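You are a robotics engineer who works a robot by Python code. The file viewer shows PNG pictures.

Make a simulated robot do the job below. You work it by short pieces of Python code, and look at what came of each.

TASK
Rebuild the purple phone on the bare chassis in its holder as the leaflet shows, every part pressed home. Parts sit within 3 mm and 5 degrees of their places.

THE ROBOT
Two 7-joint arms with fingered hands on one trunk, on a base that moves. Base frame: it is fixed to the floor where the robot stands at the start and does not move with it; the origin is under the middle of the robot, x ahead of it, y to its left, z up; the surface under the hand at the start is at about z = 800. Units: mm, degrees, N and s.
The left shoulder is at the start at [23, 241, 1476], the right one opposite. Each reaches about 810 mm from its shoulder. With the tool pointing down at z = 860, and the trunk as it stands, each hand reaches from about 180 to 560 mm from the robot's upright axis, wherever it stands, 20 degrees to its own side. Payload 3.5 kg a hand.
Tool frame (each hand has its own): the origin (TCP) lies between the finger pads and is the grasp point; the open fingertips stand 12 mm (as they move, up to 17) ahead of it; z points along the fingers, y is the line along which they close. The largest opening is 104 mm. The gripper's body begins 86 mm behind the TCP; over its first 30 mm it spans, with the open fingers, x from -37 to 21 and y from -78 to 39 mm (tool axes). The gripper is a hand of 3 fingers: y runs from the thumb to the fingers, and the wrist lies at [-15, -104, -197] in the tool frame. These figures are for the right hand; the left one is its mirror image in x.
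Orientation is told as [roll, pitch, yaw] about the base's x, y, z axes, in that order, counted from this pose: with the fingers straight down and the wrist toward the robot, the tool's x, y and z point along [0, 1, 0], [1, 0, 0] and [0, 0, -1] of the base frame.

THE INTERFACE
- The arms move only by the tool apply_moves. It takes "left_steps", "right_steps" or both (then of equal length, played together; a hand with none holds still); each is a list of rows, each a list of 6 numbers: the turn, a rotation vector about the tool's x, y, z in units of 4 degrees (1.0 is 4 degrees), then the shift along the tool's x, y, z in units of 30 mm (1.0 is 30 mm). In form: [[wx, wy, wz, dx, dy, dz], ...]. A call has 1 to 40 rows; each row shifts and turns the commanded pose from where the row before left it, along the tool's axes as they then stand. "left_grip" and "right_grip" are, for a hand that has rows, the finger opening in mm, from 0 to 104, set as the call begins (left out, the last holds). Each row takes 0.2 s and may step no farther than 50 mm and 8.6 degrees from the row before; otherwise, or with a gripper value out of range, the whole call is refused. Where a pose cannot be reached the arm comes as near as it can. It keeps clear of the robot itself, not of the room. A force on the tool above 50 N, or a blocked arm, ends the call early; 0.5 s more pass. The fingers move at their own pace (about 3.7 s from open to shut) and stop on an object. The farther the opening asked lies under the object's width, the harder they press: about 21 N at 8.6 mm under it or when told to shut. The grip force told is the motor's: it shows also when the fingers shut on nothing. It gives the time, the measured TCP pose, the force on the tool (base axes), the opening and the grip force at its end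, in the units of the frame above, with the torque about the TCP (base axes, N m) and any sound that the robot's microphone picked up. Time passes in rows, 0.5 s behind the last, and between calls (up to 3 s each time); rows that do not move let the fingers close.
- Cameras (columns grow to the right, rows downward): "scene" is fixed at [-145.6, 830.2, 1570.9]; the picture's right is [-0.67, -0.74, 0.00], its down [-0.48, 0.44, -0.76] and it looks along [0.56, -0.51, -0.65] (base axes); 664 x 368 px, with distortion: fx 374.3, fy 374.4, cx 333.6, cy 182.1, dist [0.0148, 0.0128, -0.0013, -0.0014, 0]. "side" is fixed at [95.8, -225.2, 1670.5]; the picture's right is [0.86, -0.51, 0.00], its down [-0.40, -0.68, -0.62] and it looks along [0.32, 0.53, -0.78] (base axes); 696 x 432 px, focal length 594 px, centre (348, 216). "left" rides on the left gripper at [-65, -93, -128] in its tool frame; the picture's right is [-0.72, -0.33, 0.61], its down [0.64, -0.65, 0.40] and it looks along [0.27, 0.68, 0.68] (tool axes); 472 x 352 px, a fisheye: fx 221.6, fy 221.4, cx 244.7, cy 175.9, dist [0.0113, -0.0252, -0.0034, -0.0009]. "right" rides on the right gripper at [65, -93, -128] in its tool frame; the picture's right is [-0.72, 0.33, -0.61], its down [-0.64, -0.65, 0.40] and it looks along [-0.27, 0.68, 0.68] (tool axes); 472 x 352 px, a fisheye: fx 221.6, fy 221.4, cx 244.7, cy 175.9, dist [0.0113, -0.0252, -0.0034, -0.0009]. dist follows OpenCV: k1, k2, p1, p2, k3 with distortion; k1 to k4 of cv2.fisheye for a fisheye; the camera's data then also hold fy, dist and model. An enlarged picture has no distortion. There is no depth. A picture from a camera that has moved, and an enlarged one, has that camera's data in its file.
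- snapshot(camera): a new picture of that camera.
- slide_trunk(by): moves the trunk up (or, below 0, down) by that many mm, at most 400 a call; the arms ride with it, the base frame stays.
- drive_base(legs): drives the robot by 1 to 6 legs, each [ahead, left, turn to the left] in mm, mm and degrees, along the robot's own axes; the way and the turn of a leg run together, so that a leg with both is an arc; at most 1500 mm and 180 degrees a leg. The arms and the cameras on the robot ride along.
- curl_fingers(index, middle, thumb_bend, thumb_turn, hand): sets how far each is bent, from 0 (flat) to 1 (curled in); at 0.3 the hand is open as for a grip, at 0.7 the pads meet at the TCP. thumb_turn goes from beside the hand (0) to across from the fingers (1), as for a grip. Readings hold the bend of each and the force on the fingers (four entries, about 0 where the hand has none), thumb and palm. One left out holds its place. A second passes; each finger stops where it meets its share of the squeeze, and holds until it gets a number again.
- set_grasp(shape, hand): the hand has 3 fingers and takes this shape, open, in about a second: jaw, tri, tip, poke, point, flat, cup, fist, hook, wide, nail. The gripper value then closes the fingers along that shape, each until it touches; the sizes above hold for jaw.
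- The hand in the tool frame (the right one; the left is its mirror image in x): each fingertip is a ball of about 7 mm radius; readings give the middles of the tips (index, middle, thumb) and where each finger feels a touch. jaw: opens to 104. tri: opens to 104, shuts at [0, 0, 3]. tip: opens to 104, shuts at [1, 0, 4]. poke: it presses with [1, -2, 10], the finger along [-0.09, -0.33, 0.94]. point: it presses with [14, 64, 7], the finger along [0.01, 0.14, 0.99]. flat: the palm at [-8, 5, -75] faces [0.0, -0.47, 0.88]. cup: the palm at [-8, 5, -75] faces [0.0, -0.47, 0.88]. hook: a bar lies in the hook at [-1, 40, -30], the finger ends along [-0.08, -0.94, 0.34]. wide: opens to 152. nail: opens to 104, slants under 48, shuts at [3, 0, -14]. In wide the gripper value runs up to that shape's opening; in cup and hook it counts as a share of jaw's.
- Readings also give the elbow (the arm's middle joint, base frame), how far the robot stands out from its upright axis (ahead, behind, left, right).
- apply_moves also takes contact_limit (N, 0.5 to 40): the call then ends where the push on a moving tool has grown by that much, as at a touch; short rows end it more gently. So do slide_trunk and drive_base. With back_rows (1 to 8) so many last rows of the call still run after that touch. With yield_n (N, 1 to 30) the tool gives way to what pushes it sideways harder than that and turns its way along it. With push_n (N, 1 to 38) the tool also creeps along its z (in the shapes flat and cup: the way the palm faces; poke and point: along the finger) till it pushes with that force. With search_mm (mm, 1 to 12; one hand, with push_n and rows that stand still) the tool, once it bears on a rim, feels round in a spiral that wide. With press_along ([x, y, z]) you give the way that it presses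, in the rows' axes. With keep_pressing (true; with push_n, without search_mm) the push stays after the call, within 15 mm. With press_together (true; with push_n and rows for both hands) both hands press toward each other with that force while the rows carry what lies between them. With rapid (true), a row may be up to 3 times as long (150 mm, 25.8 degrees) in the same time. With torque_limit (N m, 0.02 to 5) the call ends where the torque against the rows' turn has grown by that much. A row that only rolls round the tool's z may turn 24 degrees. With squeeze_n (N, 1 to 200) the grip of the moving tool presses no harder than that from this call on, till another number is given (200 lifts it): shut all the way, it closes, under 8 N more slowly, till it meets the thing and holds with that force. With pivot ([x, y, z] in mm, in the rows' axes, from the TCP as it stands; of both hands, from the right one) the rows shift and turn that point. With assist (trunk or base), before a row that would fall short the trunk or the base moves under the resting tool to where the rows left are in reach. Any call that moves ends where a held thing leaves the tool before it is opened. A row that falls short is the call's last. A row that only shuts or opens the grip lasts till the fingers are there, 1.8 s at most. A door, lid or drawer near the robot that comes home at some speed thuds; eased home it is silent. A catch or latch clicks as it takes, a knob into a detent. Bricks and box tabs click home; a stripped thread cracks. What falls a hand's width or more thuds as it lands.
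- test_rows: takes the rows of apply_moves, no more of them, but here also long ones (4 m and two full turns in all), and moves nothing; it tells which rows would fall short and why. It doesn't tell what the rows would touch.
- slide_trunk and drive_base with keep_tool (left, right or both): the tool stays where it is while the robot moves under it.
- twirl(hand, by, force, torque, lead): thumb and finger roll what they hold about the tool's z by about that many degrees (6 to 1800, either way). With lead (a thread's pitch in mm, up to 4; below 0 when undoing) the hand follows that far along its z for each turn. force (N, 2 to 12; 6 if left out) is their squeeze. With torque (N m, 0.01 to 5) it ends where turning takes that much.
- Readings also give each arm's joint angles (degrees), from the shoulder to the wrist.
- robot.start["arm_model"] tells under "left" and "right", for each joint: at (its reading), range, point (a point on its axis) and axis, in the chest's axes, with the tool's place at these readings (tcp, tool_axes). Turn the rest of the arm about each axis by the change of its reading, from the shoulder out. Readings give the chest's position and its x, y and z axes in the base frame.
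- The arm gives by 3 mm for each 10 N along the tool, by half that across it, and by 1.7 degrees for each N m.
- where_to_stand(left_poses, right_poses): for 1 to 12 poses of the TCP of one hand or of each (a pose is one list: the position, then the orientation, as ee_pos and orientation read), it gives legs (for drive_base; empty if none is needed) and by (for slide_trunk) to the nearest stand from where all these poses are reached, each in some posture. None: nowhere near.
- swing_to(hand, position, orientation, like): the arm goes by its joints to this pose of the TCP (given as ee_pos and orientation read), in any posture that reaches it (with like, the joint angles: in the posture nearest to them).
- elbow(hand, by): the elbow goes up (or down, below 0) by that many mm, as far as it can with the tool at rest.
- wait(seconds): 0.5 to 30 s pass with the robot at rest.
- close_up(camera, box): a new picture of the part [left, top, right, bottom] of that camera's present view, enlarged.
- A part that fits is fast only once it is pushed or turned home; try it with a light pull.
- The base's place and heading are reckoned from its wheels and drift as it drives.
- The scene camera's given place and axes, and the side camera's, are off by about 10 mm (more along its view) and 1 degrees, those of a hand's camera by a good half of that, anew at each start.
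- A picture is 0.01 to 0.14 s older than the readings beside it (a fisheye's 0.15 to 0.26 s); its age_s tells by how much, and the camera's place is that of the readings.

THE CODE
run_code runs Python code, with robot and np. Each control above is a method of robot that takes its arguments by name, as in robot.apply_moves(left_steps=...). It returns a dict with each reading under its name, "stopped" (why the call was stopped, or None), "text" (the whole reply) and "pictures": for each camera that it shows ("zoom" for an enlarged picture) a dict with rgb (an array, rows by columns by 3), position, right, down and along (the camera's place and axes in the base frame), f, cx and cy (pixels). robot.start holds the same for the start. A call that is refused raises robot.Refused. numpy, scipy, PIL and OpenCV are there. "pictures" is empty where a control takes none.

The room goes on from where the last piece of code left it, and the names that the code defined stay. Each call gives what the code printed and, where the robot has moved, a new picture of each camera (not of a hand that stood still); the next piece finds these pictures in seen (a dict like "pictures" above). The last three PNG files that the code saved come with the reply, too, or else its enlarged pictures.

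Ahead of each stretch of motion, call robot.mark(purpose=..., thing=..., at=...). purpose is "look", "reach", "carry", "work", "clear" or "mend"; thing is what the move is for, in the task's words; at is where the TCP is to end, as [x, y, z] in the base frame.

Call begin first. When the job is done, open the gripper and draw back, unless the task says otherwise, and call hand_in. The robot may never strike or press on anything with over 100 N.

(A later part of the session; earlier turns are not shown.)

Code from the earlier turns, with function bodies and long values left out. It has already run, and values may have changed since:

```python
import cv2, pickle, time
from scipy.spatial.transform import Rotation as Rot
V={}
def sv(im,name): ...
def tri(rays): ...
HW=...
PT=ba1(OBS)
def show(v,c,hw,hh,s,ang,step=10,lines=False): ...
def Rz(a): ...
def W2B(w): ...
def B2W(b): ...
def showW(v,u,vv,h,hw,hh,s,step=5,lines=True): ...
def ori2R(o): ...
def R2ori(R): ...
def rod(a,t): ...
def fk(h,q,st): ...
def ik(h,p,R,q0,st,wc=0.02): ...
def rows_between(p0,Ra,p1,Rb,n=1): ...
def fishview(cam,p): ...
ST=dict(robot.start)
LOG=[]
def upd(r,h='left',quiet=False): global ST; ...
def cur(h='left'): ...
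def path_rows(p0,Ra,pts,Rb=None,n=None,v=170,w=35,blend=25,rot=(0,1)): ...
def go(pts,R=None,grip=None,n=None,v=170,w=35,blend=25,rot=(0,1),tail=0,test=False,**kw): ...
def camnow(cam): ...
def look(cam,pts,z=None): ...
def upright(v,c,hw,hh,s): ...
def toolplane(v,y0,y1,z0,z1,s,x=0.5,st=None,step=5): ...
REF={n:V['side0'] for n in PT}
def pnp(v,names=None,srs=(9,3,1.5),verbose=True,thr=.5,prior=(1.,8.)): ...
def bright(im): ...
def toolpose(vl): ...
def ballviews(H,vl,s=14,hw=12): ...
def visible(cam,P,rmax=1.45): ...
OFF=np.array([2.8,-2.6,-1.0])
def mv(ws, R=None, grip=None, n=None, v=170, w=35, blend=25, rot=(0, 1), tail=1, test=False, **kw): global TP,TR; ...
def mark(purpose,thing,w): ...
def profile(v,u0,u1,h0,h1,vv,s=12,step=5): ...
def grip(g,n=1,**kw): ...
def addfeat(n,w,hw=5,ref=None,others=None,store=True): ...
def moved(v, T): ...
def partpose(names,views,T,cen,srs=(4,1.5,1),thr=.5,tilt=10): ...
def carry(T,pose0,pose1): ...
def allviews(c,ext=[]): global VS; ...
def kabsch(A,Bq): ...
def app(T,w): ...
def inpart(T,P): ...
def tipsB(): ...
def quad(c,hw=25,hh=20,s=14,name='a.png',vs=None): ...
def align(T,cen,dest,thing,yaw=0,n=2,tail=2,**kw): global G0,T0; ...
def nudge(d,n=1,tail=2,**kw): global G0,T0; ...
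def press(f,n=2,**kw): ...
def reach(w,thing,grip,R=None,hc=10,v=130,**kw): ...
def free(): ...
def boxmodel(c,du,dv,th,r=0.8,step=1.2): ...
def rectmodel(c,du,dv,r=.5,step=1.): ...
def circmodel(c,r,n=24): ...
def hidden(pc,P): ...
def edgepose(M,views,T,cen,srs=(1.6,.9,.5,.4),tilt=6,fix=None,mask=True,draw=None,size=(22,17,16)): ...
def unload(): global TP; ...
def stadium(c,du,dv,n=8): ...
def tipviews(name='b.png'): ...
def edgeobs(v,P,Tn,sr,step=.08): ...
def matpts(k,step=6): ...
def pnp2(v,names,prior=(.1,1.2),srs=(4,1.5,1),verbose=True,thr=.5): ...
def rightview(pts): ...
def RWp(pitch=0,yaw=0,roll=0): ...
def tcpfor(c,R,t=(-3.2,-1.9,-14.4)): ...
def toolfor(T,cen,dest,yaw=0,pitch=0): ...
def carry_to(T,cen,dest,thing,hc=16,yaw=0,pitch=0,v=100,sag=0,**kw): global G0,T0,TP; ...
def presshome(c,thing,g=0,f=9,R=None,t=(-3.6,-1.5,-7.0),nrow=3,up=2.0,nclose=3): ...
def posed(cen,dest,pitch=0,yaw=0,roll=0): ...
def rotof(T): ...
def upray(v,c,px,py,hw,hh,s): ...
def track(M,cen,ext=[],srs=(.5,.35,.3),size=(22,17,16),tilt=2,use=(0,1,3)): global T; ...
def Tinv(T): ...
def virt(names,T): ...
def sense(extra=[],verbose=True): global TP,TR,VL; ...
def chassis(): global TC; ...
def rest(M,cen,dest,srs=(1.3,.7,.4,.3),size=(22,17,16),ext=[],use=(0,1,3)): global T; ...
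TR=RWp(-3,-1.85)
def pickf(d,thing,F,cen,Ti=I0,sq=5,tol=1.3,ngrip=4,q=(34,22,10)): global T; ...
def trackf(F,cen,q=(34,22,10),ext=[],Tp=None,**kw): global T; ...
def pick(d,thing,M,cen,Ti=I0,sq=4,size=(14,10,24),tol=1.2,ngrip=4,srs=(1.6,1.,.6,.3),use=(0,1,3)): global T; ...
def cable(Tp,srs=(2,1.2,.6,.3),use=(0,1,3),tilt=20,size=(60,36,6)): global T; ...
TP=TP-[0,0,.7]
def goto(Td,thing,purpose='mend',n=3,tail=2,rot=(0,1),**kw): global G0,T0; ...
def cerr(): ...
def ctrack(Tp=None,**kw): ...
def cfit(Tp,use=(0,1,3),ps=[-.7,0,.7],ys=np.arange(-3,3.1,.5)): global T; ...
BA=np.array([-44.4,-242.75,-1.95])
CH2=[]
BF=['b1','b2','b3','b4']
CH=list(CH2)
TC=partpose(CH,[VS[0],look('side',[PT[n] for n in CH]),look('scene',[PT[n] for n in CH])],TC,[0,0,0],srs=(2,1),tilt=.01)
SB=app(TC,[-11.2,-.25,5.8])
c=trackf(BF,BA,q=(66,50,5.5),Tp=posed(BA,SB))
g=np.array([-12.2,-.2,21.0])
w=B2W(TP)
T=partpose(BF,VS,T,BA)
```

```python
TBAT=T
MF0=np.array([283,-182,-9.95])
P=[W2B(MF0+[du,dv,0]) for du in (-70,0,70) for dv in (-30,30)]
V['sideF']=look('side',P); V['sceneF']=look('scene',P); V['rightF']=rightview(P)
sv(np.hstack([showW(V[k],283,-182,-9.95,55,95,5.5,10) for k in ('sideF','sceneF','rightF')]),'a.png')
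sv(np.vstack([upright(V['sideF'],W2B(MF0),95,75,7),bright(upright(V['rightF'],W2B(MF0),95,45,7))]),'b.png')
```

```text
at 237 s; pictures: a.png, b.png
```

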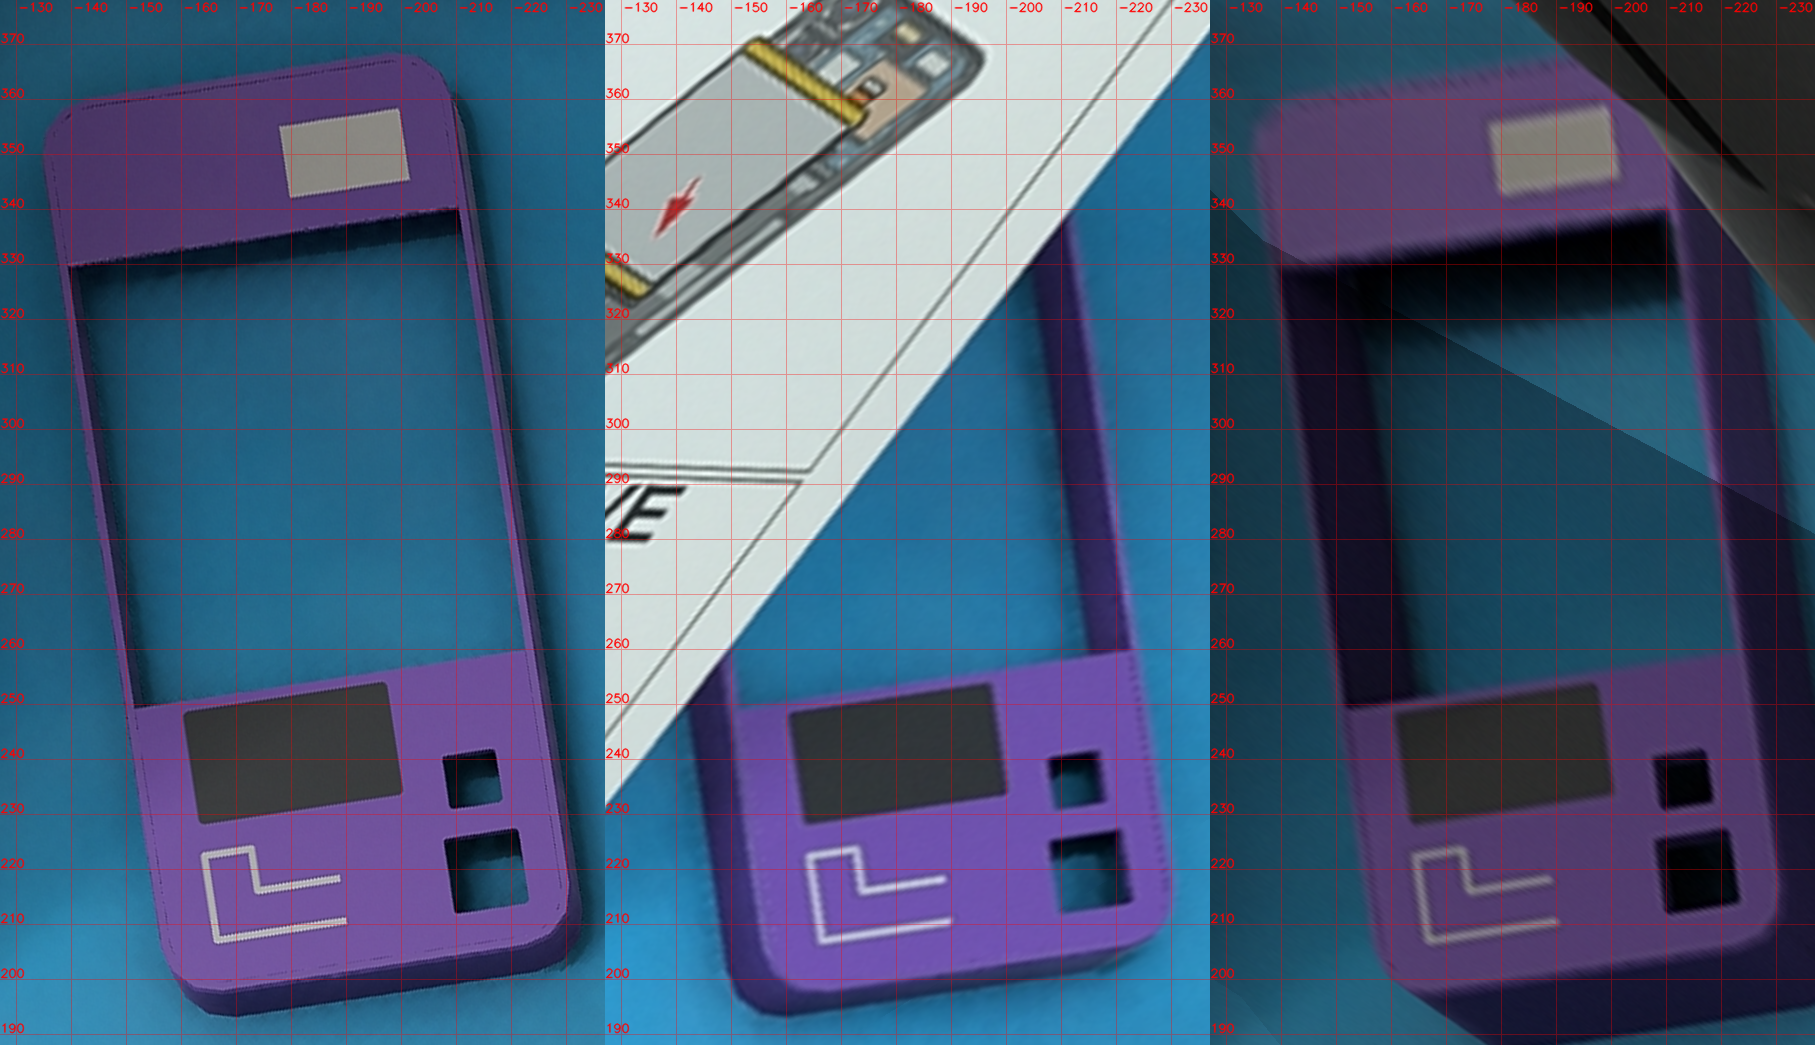

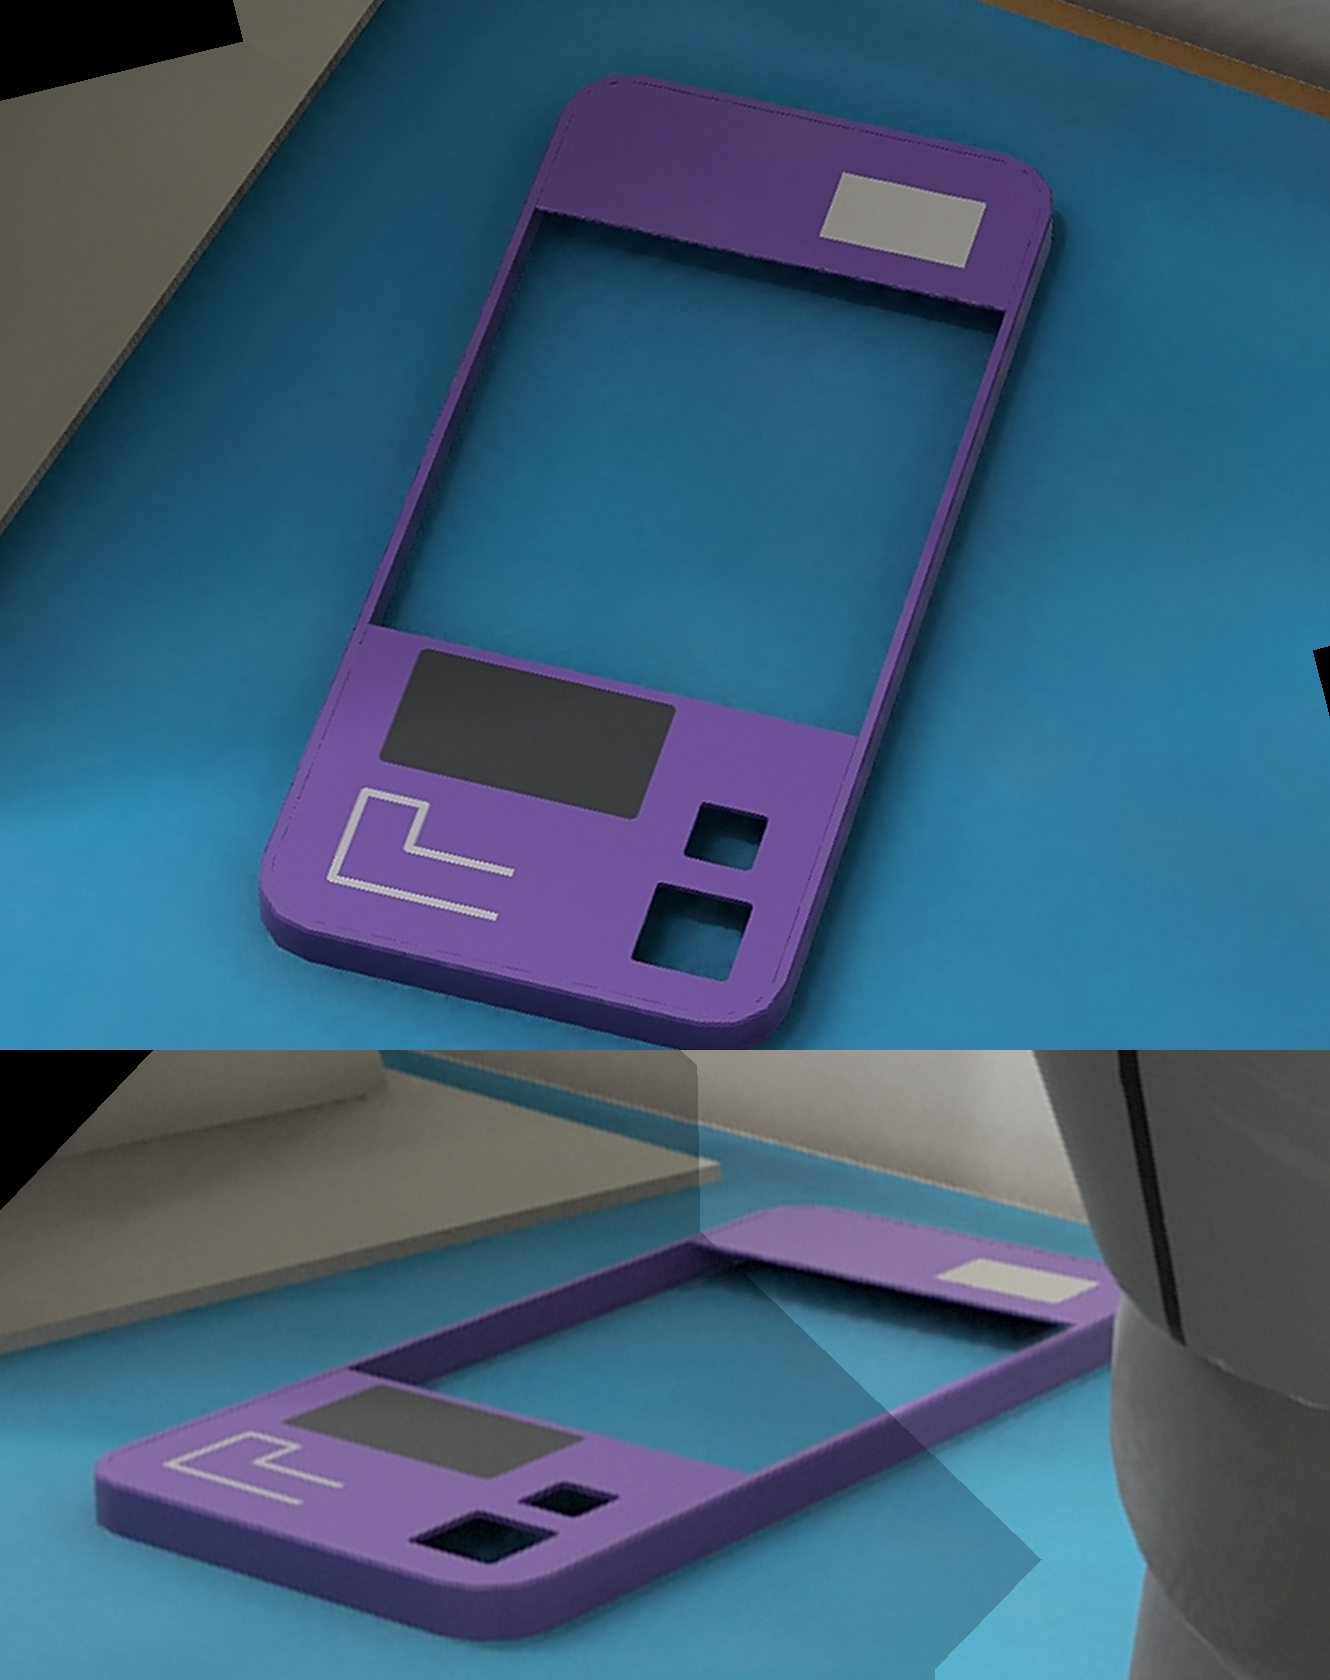

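```python
for l in LOG:
    if 10<l['time_s']<45 or 140<l['time_s']<172:
        tl=[x for x in l['text'].split('\n') if x.startswith('left_touch')]
        print(l['time_s'],l['left_shape'],'gap',l['left_finger_gap'],'h',round(B2W(l['left_ee_pos'])[2],1),'ori',l['left_orientation'][:2],'ff',[l['left_finger forces'][i] for i in (0,1,4)],l['left_fingertips'],tl[0][11:] if tl else '')
```

```text
10.2 nail gap 43.8 h -14.5 ori [0.3, 0.1] ff [0.0, 0.0, 0.0] [[-1.3, 29.2, -13.6], [9.0, -3.8, -46.9], [-1.4, -30.0, -15.0]] 
11.6 nail gap 40.3 h -15.0 ori [0.3, 0.1] ff [6.1, 0.0, 6.1] [[-1.6, 27.1, -14.1], [8.5, -3.6, -53.3], [0.0, -28.5, -15.5]]  [[0.6, 22.9, -8.6], -, [-3.0, -22.4, -9.2]]
13.0 nail gap 26.5 h 16.8 ori [0.2, 0.0] ff [0.0, 0.0, 0.1] [[-2.4, 18.9, -13.9], [9.0, -4.3, -48.8], [-2.1, -22.0, -14.6]] 
14.4 nail gap 0.0 h 16.8 ori [0.3, 0.1] ff [0.0, 0.0, 0.1] [[-4.5, 4.7, -12.7], [8.6, -3.7, -46.8], [-2.1, -9.0, -15.4]] 
15.3 jaw gap 92.4 h 16.7 ori [0.3, 0.1] ff [0.0, 0.0, 0.0] [[-5.9, 55.1, 4.3], [11.8, 50.5, 5.2], [-1.0, -56.9, 2.3]] 
17.6 jaw gap 53.3 h 23.3 ori [-12.6, 0.8] ff [0.1, 0.1, 0.0] [[-5.6, 33.8, 3.2], [11.3, 33.5, 4.0], [0.4, -34.1, 3.0]] 
19.3 jaw gap 53.4 h -0.9 ori [-6.6, -0.1] ff [0.0, 2.0, 0.0] [[-5.6, 33.8, 3.2], [11.3, 33.5, 4.0], [0.0, -35.2, 3.0]]  [-, [15.4, 32.9, 11.7], -]
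20.1 jaw gap 54.0 h -1.2 ori [-4.1, 0.1] ff [0.0, 0.6, 0.0] [[-5.6, 33.8, 3.2], [11.7, 35.3, 3.7], [0.0, -35.2, 3.0]]  [-, [16.5, 32.9, 12.0], -]
21.8 jaw gap 39.6 h 0.6 ori [-4.4, 0.2] ff [3.7, 1.2, 5.3] [[-5.9, 27.0, 4.3], [10.4, 25.8, 3.8], [0.2, -29.0, 2.9]]  [[-6.5, 22.4, 5.8], [11.3, 22.6, 8.2], [-0.2, -23.1, 5.6]]
23.3 jaw gap 30.9 h 5.1 ori [8.4, -0.5] ff [1.9, 0.2, 1.5] [[-6.4, 20.5, 3.8], [12.3, 21.7, 3.9], [0.1, -22.3, 2.8]]  [[-7.4, 21.5, 11.0], -, [0.0, -24.3, 10.7]]
25.6 jaw gap 34.3 h 4.7 ori [8.4, -0.6] ff [3.6, 0.1, 0.9] [[-5.9, 23.3, 4.5], [11.5, 23.7, 3.3], [0.0, -23.3, 2.8]]  [[-6.8, 22.7, 9.4], -, [-0.8, -24.3, 10.6]]
26.7 jaw gap 29.0 h 12.5 ori [0.2, 0.1] ff [0.0, 0.0, 0.0] [[-5.6, 21.8, 3.6], [10.3, 22.0, 4.7], [-0.4, -23.3, 2.9]] 
27.6 nail gap 92.4 h 12.5 ori [0.2, 0.0] ff [0.0, 0.0, 0.0] [[0.3, 56.1, 3.4], [7.9, -4.0, -44.8], [-1.6, -57.1, 2.4]] 
31.8 nail gap 47.6 h -2.3 ori [0.2, 0.0] ff [0.1, 0.1, 0.0] [[-0.5, 30.4, -14.1], [8.5, -4.4, -47.4], [-0.9, -31.8, -14.6]] 
33.0 nail gap 47.7 h -16.7 ori [0.3, 0.1] ff [0.0, 0.0, 1.9] [[-0.5, 30.4, -14.1], [8.5, -4.4, -47.4], [-0.3, -30.5, -14.1]]  [-, -, [0.7, -54.6, -13.5]]
34.8 nail gap 40.8 h -16.5 ori [0.2, 0.1] ff [4.0, 0.0, 4.8] [[-2.0, 26.5, -14.0], [9.3, -4.0, -54.5], [-1.6, -28.2, -14.8]]  [[-2.5, 23.5, -11.4], -, [-1.2, -22.7, -11.7]]
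36.7 nail gap 37.8 h -9.0 ori [0.2, 0.1] ff [6.3, 0.0, 5.8] [[-0.6, 26.4, -13.9], [8.4, -2.7, -54.3], [-2.4, -26.9, -14.7]]  [[0.2, 23.1, -8.8], -, [-4.1, -23.4, -9.1]]
37.7 nail gap 37.5 h -9.1 ori [0.3, 0.1] ff [6.3, 0.1, 5.8] [[-0.6, 26.4, -13.9], [8.4, -2.7, -54.3], [-2.4, -26.9, -14.7]]  [[0.1, 22.5, -9.0], -, [-3.7, -23.2, -8.5]]
40.2 nail gap 37.5 h -2.7 ori [0.0, 0.3] ff [6.3, 0.0, 6.0] [[-0.6, 26.4, -13.9], [8.4, -2.7, -54.3], [-2.4, -26.9, -14.7]]  [[0.4, 22.3, -8.6], -, [-4.7, -23.4, -9.2]]
41.1 nail gap 37.5 h -4.5 ori [0.9, 0.4] ff [6.4, 0.0, 5.9] [[-0.6, 26.4, -13.9], [8.4, -2.7, -54.3], [-2.4, -26.9, -14.7]]  [[0.7, 23.4, -8.5], -, [-3.9, -22.4, -8.4]]
41.8 nail gap 37.5 h -4.9 ori [0.9, 0.2] ff [6.5, 0.1, 5.9] [[-0.6, 26.4, -13.9], [8.4, -2.7, -54.3], [-2.4, -26.9, -14.7]]  [[-0.9, 23.0, -9.2], -, [-3.7, -22.9, -8.9]]
42.9 nail gap 37.0 h -4.5 ori [1.0, 0.2] ff [7.7, 0.1, 5.2] [[-0.6, 26.4, -13.9], [8.4, -2.7, -54.3], [-1.5, -27.0, -15.2]]  [[-0.6, 24.0, -7.8], -, [-2.8, -22.8, -9.4]]
43.7 nail gap 37.0 h -4.6 ori [0.9, 0.1] ff [9.0, 0.0, 5.9] [[-0.6, 26.4, -13.9], [8.4, -2.7, -54.3], [-1.5, -27.0, -15.2]]  [[-1.2, 23.6, -7.8], -, [-2.7, -22.3, -8.3]]
44.2 nail gap 37.0 h -4.7 ori [1.0, 0.2] ff [8.8, 0.0, 6.5] [[-1.2, 25.1, -13.7], [8.4, -2.7, -54.3], [-1.5, -27.0, -15.2]]  [[-0.8, 22.6, -7.8], -, [-2.4, -23.4, -9.2]]
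140.1 nail gap 3.2 h -2.4 ori [-0.1, -2.0] ff [2.7, 0.0, 2.5] [[-3.1, 6.6, -12.3], [8.6, -2.6, -53.9], [-3.3, -12.4, -14.6]]  [[-4.4, 2.7, -7.3], -, [-5.3, -7.4, -8.0]]
141.4 nail gap 13.9 h -2.3 ori [-0.1, -2.0] ff [0.0, 0.1, 0.0] [[-3.3, 13.4, -14.3], [8.5, -3.8, -48.0], [-2.7, -14.8, -14.3]] 
142.2 nail gap 14.0 h -1.2 ori [-0.2, -2.0] ff [0.1, 0.0, 0.0] [[-3.3, 13.4, -14.3], [8.6, -3.8, -47.2], [-2.7, -14.8, -14.3]] 
143.5 nail gap 0.1 h -1.2 ori [-0.2, -2.0] ff [0.0, 0.1, 0.0] [[-4.0, 5.7, -12.9], [8.6, -3.8, -47.2], [-3.1, -6.9, -14.8]] 
144.5 nail gap 0.1 h -7.1 ori [-0.3, -2.3] ff [0.1, 0.0, 7.6] [[-5.6, 4.0, -14.4], [7.9, -4.5, -53.7], [-2.0, -8.1, -15.3]]  [-, -, [-3.0, -4.8, -10.2]]
146.7 nail gap 26.5 h -7.1 ori [0.0, -0.8] ff [0.0, 0.0, 0.1] [[-1.8, 20.9, -13.0], [9.2, -3.7, -46.9], [-2.2, -22.3, -15.3]] 
147.8 nail gap 26.5 h -14.7 ori [0.0, -0.8] ff [0.0, 0.0, 0.0] [[-1.8, 20.9, -13.0], [9.2, -3.7, -46.9], [-2.2, -22.3, -15.3]] 
149.6 nail gap 17.4 h -14.3 ori [0.1, -0.8] ff [5.3, 0.0, 11.1] [[-2.9, 15.5, -13.7], [8.9, -2.9, -55.8], [-3.7, -16.3, -15.0]]  [[1.2, 9.9, -7.6], -, [-5.0, -13.0, -8.8]]
150.3 nail gap 18.0 h -15.4 ori [0.0, -0.9] ff [6.4, 0.0, 13.7] [[-2.9, 15.5, -13.7], [9.0, -4.0, -56.3], [-3.7, -16.3, -15.0]]  [[1.1, 10.3, -10.0], -, [-4.5, -12.6, -9.2]]
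152.0 nail gap 24.0 h -15.4 ori [0.0, -0.8] ff [0.0, 0.0, 0.0] [[-2.8, 18.7, -14.6], [8.3, -3.3, -50.2], [-3.2, -20.3, -14.4]] 
152.6 nail gap 24.0 h -18.7 ori [0.0, -0.8] ff [0.1, 0.1, 0.0] [[-2.8, 18.7, -14.6], [9.0, -4.3, -46.6], [-3.2, -20.3, -14.4]] 
154.0 nail gap 17.4 h -18.1 ori [0.0, -0.8] ff [4.7, 0.0, 5.5] [[-3.0, 15.3, -14.1], [8.4, -4.1, -55.2], [-2.9, -17.9, -15.2]]  [[-2.9, 11.4, -13.0], -, [-3.1, -12.6, -12.4]]
155.8 nail gap 24.9 h -15.7 ori [0.0, -0.8] ff [0.0, 0.0, 0.0] [[-2.3, 20.3, -14.5], [9.7, -5.2, -46.8], [-3.5, -20.1, -15.4]] 
156.3 nail gap 24.9 h -15.9 ori [0.0, -0.8] ff [0.1, 0.1, 0.1] [[-2.3, 20.3, -14.5], [9.7, -5.2, -46.8], [-3.5, -20.1, -15.4]] 
157.1 nail gap 24.9 h -16.3 ori [0.0, -0.8] ff [0.0, 0.0, 0.0] [[-2.3, 20.3, -14.5], [9.7, -5.2, -46.8], [-3.5, -20.1, -15.4]] 
158.7 nail gap 17.8 h -16.4 ori [0.0, -0.8] ff [4.7, 0.0, 5.3] [[-3.3, 16.2, -14.3], [8.8, -3.8, -56.1], [-2.4, -16.9, -15.9]]  [[-2.7, 11.5, -9.4], -, [-3.5, -11.3, -9.7]]
159.6 nail gap 17.4 h -11.3 ori [0.0, -0.8] ff [5.8, 0.0, 5.2] [[-3.3, 16.2, -14.3], [8.8, -3.8, -56.1], [-2.6, -15.5, -15.0]]  [[-0.2, 11.3, -9.4], -, [-4.7, -11.5, -9.2]]
162.3 nail gap 17.4 h 0.9 ori [0.8, -0.3] ff [5.9, 0.1, 5.2] [[-3.3, 16.2, -14.3], [8.8, -3.8, -56.1], [-2.6, -15.5, -15.0]]  [[-0.5, 11.1, -9.3], -, [-5.0, -12.1, -9.2]]
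163.2 nail gap 17.4 h -3.3 ori [0.8, -0.4] ff [5.8, 0.1, 5.2] [[-3.3, 16.2, -14.3], [8.8, -3.8, -56.1], [-2.6, -15.5, -15.0]]  [[-1.1, 11.0, -9.2], -, [-5.0, -11.9, -8.8]]
163.9 nail gap 17.4 h -5.9 ori [0.8, -0.3] ff [5.9, 0.1, 5.2] [[-3.3, 16.2, -14.3], [8.8, -3.8, -56.1], [-2.6, -15.5, -15.0]]  [[-0.9, 10.3, -9.2], -, [-5.4, -12.5, -9.2]]
165.2 nail gap 24.4 h -5.8 ori [0.8, -0.3] ff [0.0, 0.0, 0.0] [[-2.3, 19.5, -14.3], [8.8, -3.7, -49.0], [-2.0, -19.8, -15.1]] 
166.0 nail gap 24.4 h -1.6 ori [0.3, -2.8] ff [0.1, 0.1, 0.1] [[-2.3, 19.5, -14.3], [9.2, -3.7, -48.3], [-2.0, -19.8, -15.1]] 
167.7 nail gap 0.0 h -1.7 ori [0.3, -2.8] ff [0.0, 0.1, 0.0] [[-4.7, 5.0, -13.1], [9.2, -3.7, -48.3], [-2.3, -6.9, -13.4]] 
168.9 nail gap 0.0 h -5.8 ori [0.3, -3.0] ff [0.0, 0.0, 9.2] [[-4.2, 4.3, -13.3], [8.5, -4.0, -52.8], [-1.9, -6.6, -17.5]]  [-, -, [-5.7, -6.5, -11.1]]
at 237 s; pictures: none, as the robot has not moved
```

```python
import types
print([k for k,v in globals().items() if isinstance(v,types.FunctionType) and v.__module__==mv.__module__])
AM=robot.start['arm_model']['left']; print(AM)
print(ST['chest position'],ST['chest axes'],ST['left_joint angles'],ST['left_elbow'])
def poseW(w,yaw,pitch=0): return [float(x) for x in np.r_[W2B(w)-OFF,R2ori(RWp(pitch,yaw,0))]]
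pk=poseW([229,-190,-22],8.5); pl=poseW([57,0,-2],180)
print(pk,pl)
for ps in ([pk],[pl],[pk,pl]):
    r=robot.where_to_stand(left_poses=ps); print(r['text'])
```

```text
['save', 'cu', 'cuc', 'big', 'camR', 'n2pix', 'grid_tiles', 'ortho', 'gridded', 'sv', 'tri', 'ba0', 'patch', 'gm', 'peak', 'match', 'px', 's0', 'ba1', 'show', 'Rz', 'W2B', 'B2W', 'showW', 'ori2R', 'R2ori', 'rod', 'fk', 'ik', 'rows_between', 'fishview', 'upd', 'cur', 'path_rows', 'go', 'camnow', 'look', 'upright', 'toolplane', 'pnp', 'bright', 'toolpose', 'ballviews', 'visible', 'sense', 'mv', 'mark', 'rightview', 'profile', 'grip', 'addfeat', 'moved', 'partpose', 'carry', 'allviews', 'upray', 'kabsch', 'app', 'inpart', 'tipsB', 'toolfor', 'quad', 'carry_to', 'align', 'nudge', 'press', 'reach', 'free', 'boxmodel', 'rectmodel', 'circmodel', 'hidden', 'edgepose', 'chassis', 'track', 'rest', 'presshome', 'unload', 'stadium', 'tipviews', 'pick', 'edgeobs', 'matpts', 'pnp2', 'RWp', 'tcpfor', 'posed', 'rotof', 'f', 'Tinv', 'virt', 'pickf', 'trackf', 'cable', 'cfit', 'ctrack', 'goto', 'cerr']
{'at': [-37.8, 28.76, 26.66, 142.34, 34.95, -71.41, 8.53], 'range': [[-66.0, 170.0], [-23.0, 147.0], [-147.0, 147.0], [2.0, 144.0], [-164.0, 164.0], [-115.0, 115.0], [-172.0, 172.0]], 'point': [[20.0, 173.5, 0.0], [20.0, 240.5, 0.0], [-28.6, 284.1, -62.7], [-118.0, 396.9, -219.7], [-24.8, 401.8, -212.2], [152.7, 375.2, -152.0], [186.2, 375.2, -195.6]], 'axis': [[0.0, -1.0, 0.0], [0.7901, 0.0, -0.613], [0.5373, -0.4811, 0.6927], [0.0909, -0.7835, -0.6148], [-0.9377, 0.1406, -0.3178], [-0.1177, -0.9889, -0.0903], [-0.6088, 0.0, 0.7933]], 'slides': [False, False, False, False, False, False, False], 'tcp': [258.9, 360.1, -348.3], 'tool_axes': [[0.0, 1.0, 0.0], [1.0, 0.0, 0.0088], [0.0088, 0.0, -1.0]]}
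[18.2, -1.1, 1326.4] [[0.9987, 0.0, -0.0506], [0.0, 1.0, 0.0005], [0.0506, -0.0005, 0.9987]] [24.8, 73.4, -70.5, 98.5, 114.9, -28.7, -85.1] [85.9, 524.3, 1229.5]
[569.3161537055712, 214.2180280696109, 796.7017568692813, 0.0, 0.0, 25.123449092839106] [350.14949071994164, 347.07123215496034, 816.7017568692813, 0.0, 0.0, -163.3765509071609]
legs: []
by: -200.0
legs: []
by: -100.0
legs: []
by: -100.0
at 237 s; pictures: scene, side
```

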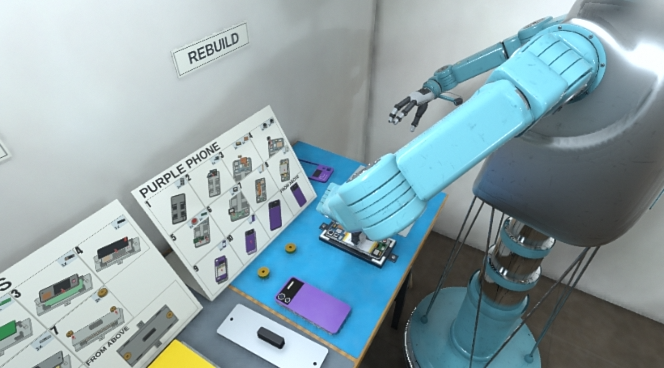

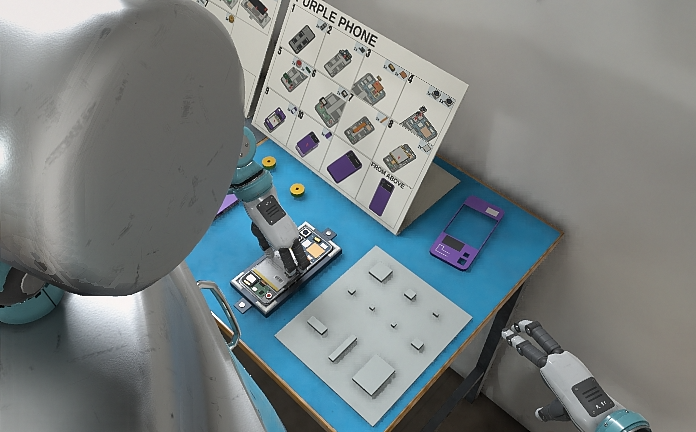

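```python
AM=robot.start['arm_model']
def rs(x,y): return V['side0'].ray([(x-348)/594,(y-216)/594])
def rc(x,y):
    n=cv2.undistortPoints(np.array([[[x,y]]],float),np.array([[374.3,0,333.6],[0,374.4,182.1],[0,0,1]]),np.array([0.0148,0.0128,-0.0013,-0.0014,0]))[0,0]; return V['scene0'].ray(n)
LC={}
for k,a,b in [('br',(795,470),(634,397)),('tr',(937,167),(539,211)),('bl',(503,252),(420,601))]:
    LC[k]=B2W(tri([rs(a[0]/2,a[1]/2),rc(b[0]/2,b[1]/2)])); print(k,LC[k])
nL=np.cross(LC['tr']-LC['br'],LC['bl']-LC['br']); nL/=np.linalg.norm(nL); nL*=-np.sign(nL[0]); print(nL)
eL1=LC['bl']-LC['br']; eL2=LC['tr']-LC['br']
def dleaf(W):
    W=np.atleast_2d(W); d=W-LC['br']; a=np.clip(d@eL1/(eL1@eL1),0,1); b=np.clip(d@eL2/(eL2@eL2),0,1)
    return np.linalg.norm(d-a[:,None]*eL1-b[:,None]*eL2,axis=1)
q0=np.array(ST['left_joint angles'])
for dz in (0,-100,-200):
    st=dict(ST); st['chest position']=np.array(ST['chest position'])+[0,0,dz]
    q=q0.copy()
    for w,yaw in [([100,-100,20],-45),([229,-190,-22],8.5),([150,-170,20],-30),([100,-140,20],-60),([60,-100,20],-90),([57,-60,20],-120),([57,-20,20],-150),([57,0,-2],-180)]:
        R=RWp(0,yaw,0); q,e=ik('left',W2B(w)-OFF,R,q,st); _,_,pts=fk('left',q,st)
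        cam=B2W(W2B(w)+R@[-65,-93,-128])
        print(dz,yaw,'err',round(e,1),q.round(0),'elbow',B2W(pts[3]).round(),'wrist',B2W(pts[5]).round(),'dleaf',dleaf(B2W(pts[[3,5]])).round(),dleaf(cam).round())
```

```text
br [188.31 -91.3  -19.92]
tr [333.31 -95.15 247.63]
bl [202.26 325.94 -15.88]
[-0.88  0.02  0.48]
0 -45 err 0.0 [ 10.  45. -32.  98.  41. -43.   1.] elbow [-168.  167.  287.] wrist [ 35. -12. 218.] dleaf [466. 250.] [256.]
0 8.5 err 0.0 [ 35.   8. -34.  52.  -8. -54.  60.] elbow [-96. -34. 265.] wrist [ 122. -187.  176.] dleaf [387. 179.] [200.]
0 -30 err 0.0 [ 26.  35. -47.  89.  23. -49.  31.] elbow [-115.  105.  278.] wrist [  65. -101.  218.] dleaf [413. 222.] [230.]
0 -60 err 0.0 [ 28.  48. -55.  93.  56. -36. -10.] elbow [-112.  160.  317.] wrist [ 59. -39. 218.] dleaf [431. 229.] [248.]
0 -90 err 0.0 [ 24.  52. -50.  89.  87. -48. -62.] elbow [-122.  177.  325.] wrist [ 73.   8. 218.] dleaf [444. 217.] [252.]
0 -120 err 0.0 [ 31.  49. -51.  77.  96. -70. -97.] elbow [-100.  159.  327.] wrist [120.  26. 218.] dleaf [425. 176.] [208.]
0 -150 err 0.0 [  41.   46.  -59.   66.   95.  -87. -125.] elbow [-73. 137. 337.] wrist [153.  22. 218.] dleaf [405. 147.] [158.]
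0 -180 err 0.0 [  48.   40.  -74.   58.   88.  -92. -149.] elbow [-50. 105. 340.] wrist [159. -12. 196.] dleaf [386. 130.] [107.]
-100 -45 err 0.0 [ 18.  58. -37. 114.  46. -52.  15.] elbow [-138.  206.  246.] wrist [ 35. -12. 218.] dleaf [421. 250.] [256.]
-100 8.5 err 0.0 [ 38.  19. -42.  76.   4. -74.  61.] elbow [-74.  13. 182.] wrist [ 122. -187.  176.] dleaf [329. 179.] [200.]
-100 -30 err 0.0 [ 32.  42. -45. 105.  30. -64.  34.] elbow [-93. 129. 210.] wrist [  65. -101.  218.] dleaf [362. 222.] [230.]
-100 -60 err 0.0 [ 30.  55. -47. 109.  58. -50.  -2.] elbow [-108.  184.  247.] wrist [ 59. -39. 218.] dleaf [394. 229.] [248.]
-100 -90 err 0.0 [ 26.  60. -42. 106.  86. -57. -49.] elbow [-120.  206.  263.] wrist [ 73.   8. 218.] dleaf [413. 217.] [252.]
-100 -120 err 0.0 [ 33.  57. -44.  93.  99. -78. -84.] elbow [-101.  191.  263.] wrist [120.  26. 218.] dleaf [396. 176.] [208.]
-100 -150 err 0.0 [  45.   55.  -55.   84.  100.  -94. -112.] elbow [-74. 175. 277.] wrist [153.  22. 218.] dleaf [379. 147.] [158.]
-100 -180 err 0.0 [  56.   52.  -74.   79.   95. -100. -138.] elbow [-48. 152. 289.] wrist [159. -12. 196.] dleaf [361. 130.] [107.]
-200 -45 err 0.0 [ 38.  69. -45. 124.  57. -58.  23.] elbow [-111.  227.  215.] wrist [ 35. -12. 218.] dleaf [383. 250.] [256.]
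-200 8.5 err 0.0 [ 53.  29. -55.  89.  20. -87.  69.] elbow [-27.  48. 144.] wrist [ 122. -187.  176.] dleaf [271. 179.] [200.]
-200 -30 err 0.0 [ 50.  50. -54. 114.  42. -73.  41.] elbow [-53. 149. 176.] wrist [  65. -101.  218.] dleaf [312. 222.] [230.]
-200 -60 err 0.0 [ 46.  63. -52. 118.  67. -58.   5.] elbow [-85. 201. 204.] wrist [ 59. -39. 218.] dleaf [354. 229.] [248.]
-200 -90 err 0.0 [ 41.  69. -46. 115.  95. -62. -39.] elbow [-105.  224.  218.] wrist [ 73.   8. 218.] dleaf [379. 217.] [252.]
-200 -120 err 0.0 [ 45.  65. -47. 103. 108. -82. -75.] elbow [-90. 210. 214.] wrist [120.  26. 218.] dleaf [364. 176.] [208.]
-200 -150 err 0.0 [  58.   62.  -59.   94.  110. -100. -103.] elbow [-67. 195. 227.] wrist [153.  22. 218.] dleaf [349. 147.] [158.]
-200 -180 err 0.0 [  71.   59.  -81.   91.  107. -105. -130.] elbow [-43. 175. 246.] wrist [159. -12. 196.] dleaf [337. 130.] [107.]
at 237 s; pictures: none, as the robot has not moved
```

```python
def longrows(p,R,poses):
    rows=[]
    for w,Rn in poses:
        pn=W2B(w); rows.append([float(x) for x in np.r_[np.degrees(Rot.from_matrix(R.T@Rn).as_rotvec())/4,R.T@(pn-p)/30]]); p,R=pn,Rn
    return rows
seq=[([-12,0,40],-90),([100,-100,40],-45),([229,-190,20],8.5),([229,-190,-22],8.5),([229,-190,0],8.5),([150,-190,10],-30),([100,-170,10],-60),([60,-130,10],-90),([57,-80,10],-120),([57,-30,10],-150),([57,0,10],-180),([57,0,-2],-180)]
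r=robot.test_rows(left_steps=longrows(TP,TR,[(w,RWp(0,y,0)) for w,y in seq])); print(r['text'])
print(B2W(ST['right_ee_pos']))
```

```text
every row is in reach
left fingertips at the last pose, as now bent (base frame): [[325.0, 346.0, 807.0], [330.0, 329.0, 807.0], [375.0, 355.0, 808.0]]
[  60.17 -420.56   99.8 ]
at 237 s; pictures: scene, side
```

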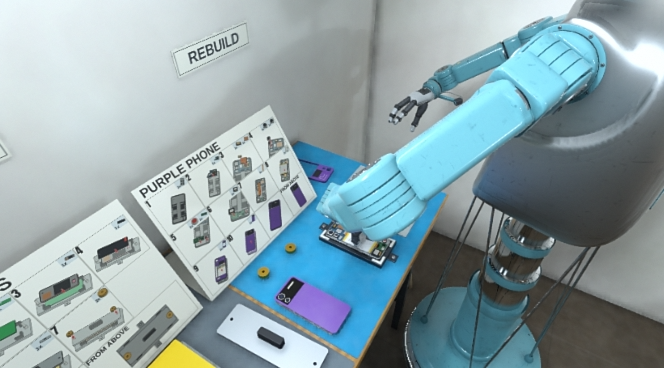

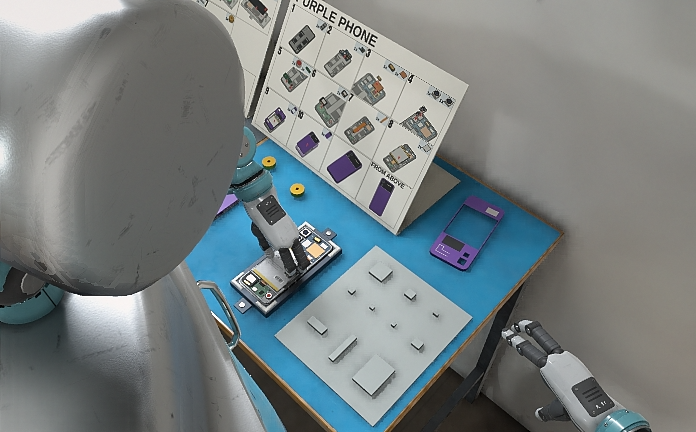

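```python
FC=np.array([0,0,0.])
TF0=posed(FC,[282.8,-182.6,-9.95],0,188.4,0)
vf=[moved(V[k],TF0) for k in ('sideF','sceneF','rightF')]
sv(np.hstack([showW(v,0,0,0,45,90,6.5,5,False) for v in vf]),'a.png')
def prof1(v,p0,d,t,L=10,rng=4):
    ss=np.arange(-rng,rng,.04); ts=np.linspace(-L,L,41)
    P=W2B(np.array(p0,float)+ss[None,:,None]*np.array(d,float)+ts[:,None,None]*np.array(t,float)); im=v.sample(P).astype(np.float32).mean(0)
    g=np.linalg.norm(np.gradient(cv2.GaussianBlur(im[None],(11,1),2)[0],axis=0),axis=1)
    pk=[i for i in range(2,len(g)-2) if g[i]>=g[i-1] and g[i]>g[i+1] and g[i]>.25*g.max()]
    return [(round(float(np.dot(p0,d)+ss[i]),2),round(float(g[i]),1)) for i in pk]
for u in (-60,-20,10,55):
    print('u',u,'v-',prof1(vf[0],[u,-37,0],[0,1,0],[1,0,0],8),'v+',prof1(vf[0],[u,37,0],[0,1,0],[1,0,0],8))
print('scene v+',prof1(vf[1],[55,37,0],[0,1,0],[1,0,0],8),prof1(vf[1],[10,37,0],[0,1,0],[1,0,0],8))
for vv in (-18,18):
    print('v',vv,'top',prof1(vf[0],[81,vv,0],[1,0,0],[0,1,0],8,3),'win',prof1(vf[0],[30,vv,0],[1,0,0],[0,1,0],8,3),prof1(vf[0],[-52,vv,0],[1,0,0],[0,1,0],8,3),'bot',prof1(vf[0],[-81,vv,0],[1,0,0],[0,1,0],8,3))
for v in vf: print(v.cam,'height end wall',prof1(v,[81.4,0,-3],[0,0,1],[0,1,0],15,6))
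print('height rail',prof1(vf[2],[10,37.5,-3],[0,0,1],[1,0,0],15,6),'deck edge',prof1(vf[2],[-52.5,0,-1],[0,0,1],[0,1,0],15,3),prof1(vf[0],[-52.5,0,-1],[0,0,1],[0,1,0],15,3))
```

```text
u -60 v- [(-37.48, 4.2), (-36.16, 2.6), (-35.8, 2.1)] v+ [(35.96, 2.4), (37.36, 8.6), (37.8, 5.6), (39.04, 7.1)]
u -20 v- [(-37.4, 3.4), (-35.92, 10.1)] v+ [(36.0, 5.2), (37.48, 9.2), (37.92, 4.7), (39.16, 6.6)]
u 10 v- [(-37.24, 4.4), (-35.8, 11.5)] v+ [(36.08, 6.1), (37.6, 12.2), (38.0, 4.0), (39.28, 6.1)]
u 55 v- [(-37.08, 4.1), (-35.8, 3.9), (-35.44, 4.1)] v+ [(36.04, 4.5), (36.4, 4.9), (37.76, 14.2), (39.44, 6.0)]
scene v+ [(35.48, 0.7), (37.92, 1.4)] [(36.2, 3.5), (37.6, 1.5)]
v -18 top [(81.68, 10.6), (82.48, 5.3)] win [(28.68, 3.5), (30.6, 10.6)] [(-52.64, 5.7)] bot [(-82.32, 2.3), (-80.96, 3.7), (-80.48, 3.6)]
v 18 top [(81.56, 11.0), (82.36, 5.0)] win [(28.56, 3.4)] [(-52.76, 7.7)] bot [(-82.44, 2.7), (-81.08, 3.5), (-80.64, 3.6)]
side height end wall [(-8.12, 7.4), (-1.48, 3.7), (-0.36, 7.6)]
scene height end wall [(-8.72, 1.6), (-0.76, 2.1)]
right height end wall [(-7.6, 4.7), (-0.92, 2.6), (-0.2, 3.5)]
height rail [(-8.8, 1.1), (-7.52, 1.3), (-0.04, 4.1), (0.84, 2.5)] deck edge [(-0.44, 5.1)] [(0.28, 5.8)]
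at 237 s; pictures: a.png
```

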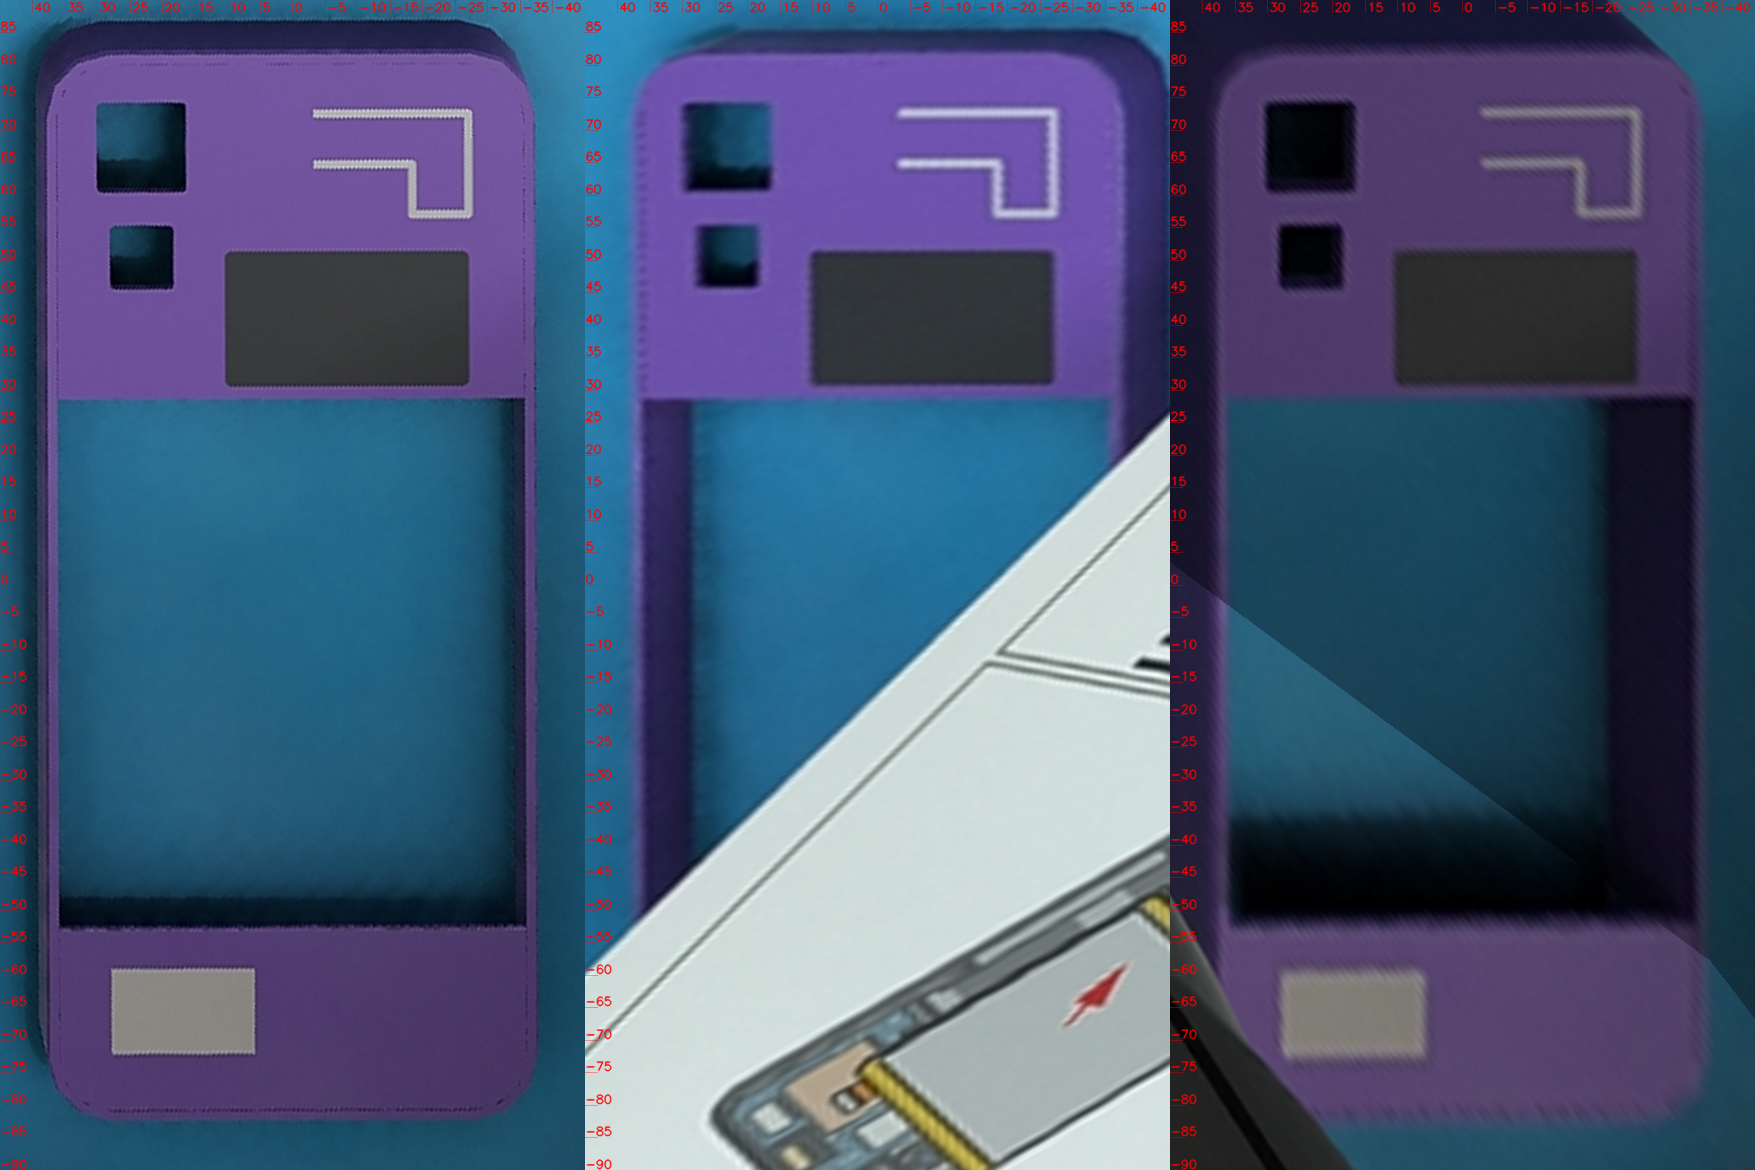

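```python
c0=app(TF0,[-.39,.15,0]); TF0=posed(FC,c0,0,188.6,0); print(c0)
vF=moved(V['sideF'],TF0); FF=[]
for i,(u,vv,hw) in enumerate([(51.5,10,4),(31.5,10,3),(51.5,-27.5,4),(31.5,-27.5,3),(72,-26.5,4),(58,-26.5,4),(58,-19.5,4),(64,-18,4),(68.5,-5,6),(-59,27.5,4),(-59,6,4),(-72,27.5,4),(-72,6,4)]):
    n='F%d'%i; PT[n]=W2B([u,vv,0]); HW[n]=hw; REF[n]=vF; FF.append(n)
T=partpose(FF,[V[k] for k in ('sideF','sceneF','rightF')],TF0,FC)
# battery label as further landmarks of the phone
TB_=(TC[0].T@TBAT[0],TC[0].T@(TBAT[1]-TC[1]))
TC=partpose(CH2,[VS[0],look('side',[PT[n] for n in CH2]),look('scene',[PT[n] for n in CH2])],TC,[0,0,0],srs=(2,1),tilt=.01)
TB_=(TC[0].T@TBAT[0],TC[0].T@(TBAT[1]-TC[1])); CHB=[]
for n in BF:
    k='B'+n; PT[k]=TB_[0]@PT[n]+TB_[1]; REF[k]=moved(REF[n],Tinv(TB_)); HW[k]=HW.get(n,6); CHB.append(k)
CH=CH2+CHB
RF=RWp(0,8.6,0); gc=app(TF0,[55.5,-.4,0]); g=tcpfor([gc[0],gc[1],0],RF,(-.8,-.5,0)); g[2]=9; GF=g.copy(); print(gc,g)
unload(); w=B2W(TP)
mark('reach','mid frame',g)
path=[w+[0,0,22],[120,-150,34],g+[0,0,14],g]
mv(path,RF,v=190,w=45,blend=60,rot=(.08,.9),tail=0,test=True)
```

```text
[ 283.21 -182.69   -9.95]
part centre W [ 283.18 -182.75   -9.94] rot(u,v,z) [   0.      0.07 -171.41] {'side': [13, 13], 'scene': [9, 9], 'left': [0, 0], 'right': [12, 12]}
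part centre W [ 0.33  0.06 -0.01] rot(u,v,z) [ 0.02 -0.01 -0.04] {'side': [8, 10], 'scene': [9, 9], 'left': [8, 8], 'right': [0, 0]}
[ 228.27 -190.6    -9.95] [ 228.65 -189.73    9.  ]
18 every row is in reach
left fingertips at the last pose, as now bent (base frame): [[593.0, 219.0, 825.0], [585.0, 234.0, 825.0], [544.0, 202.0, 826.0]]
at 237 s; pictures: scene, side, 4317_zoom.png, 4318_zoom.png, 4319_zoom.png
```

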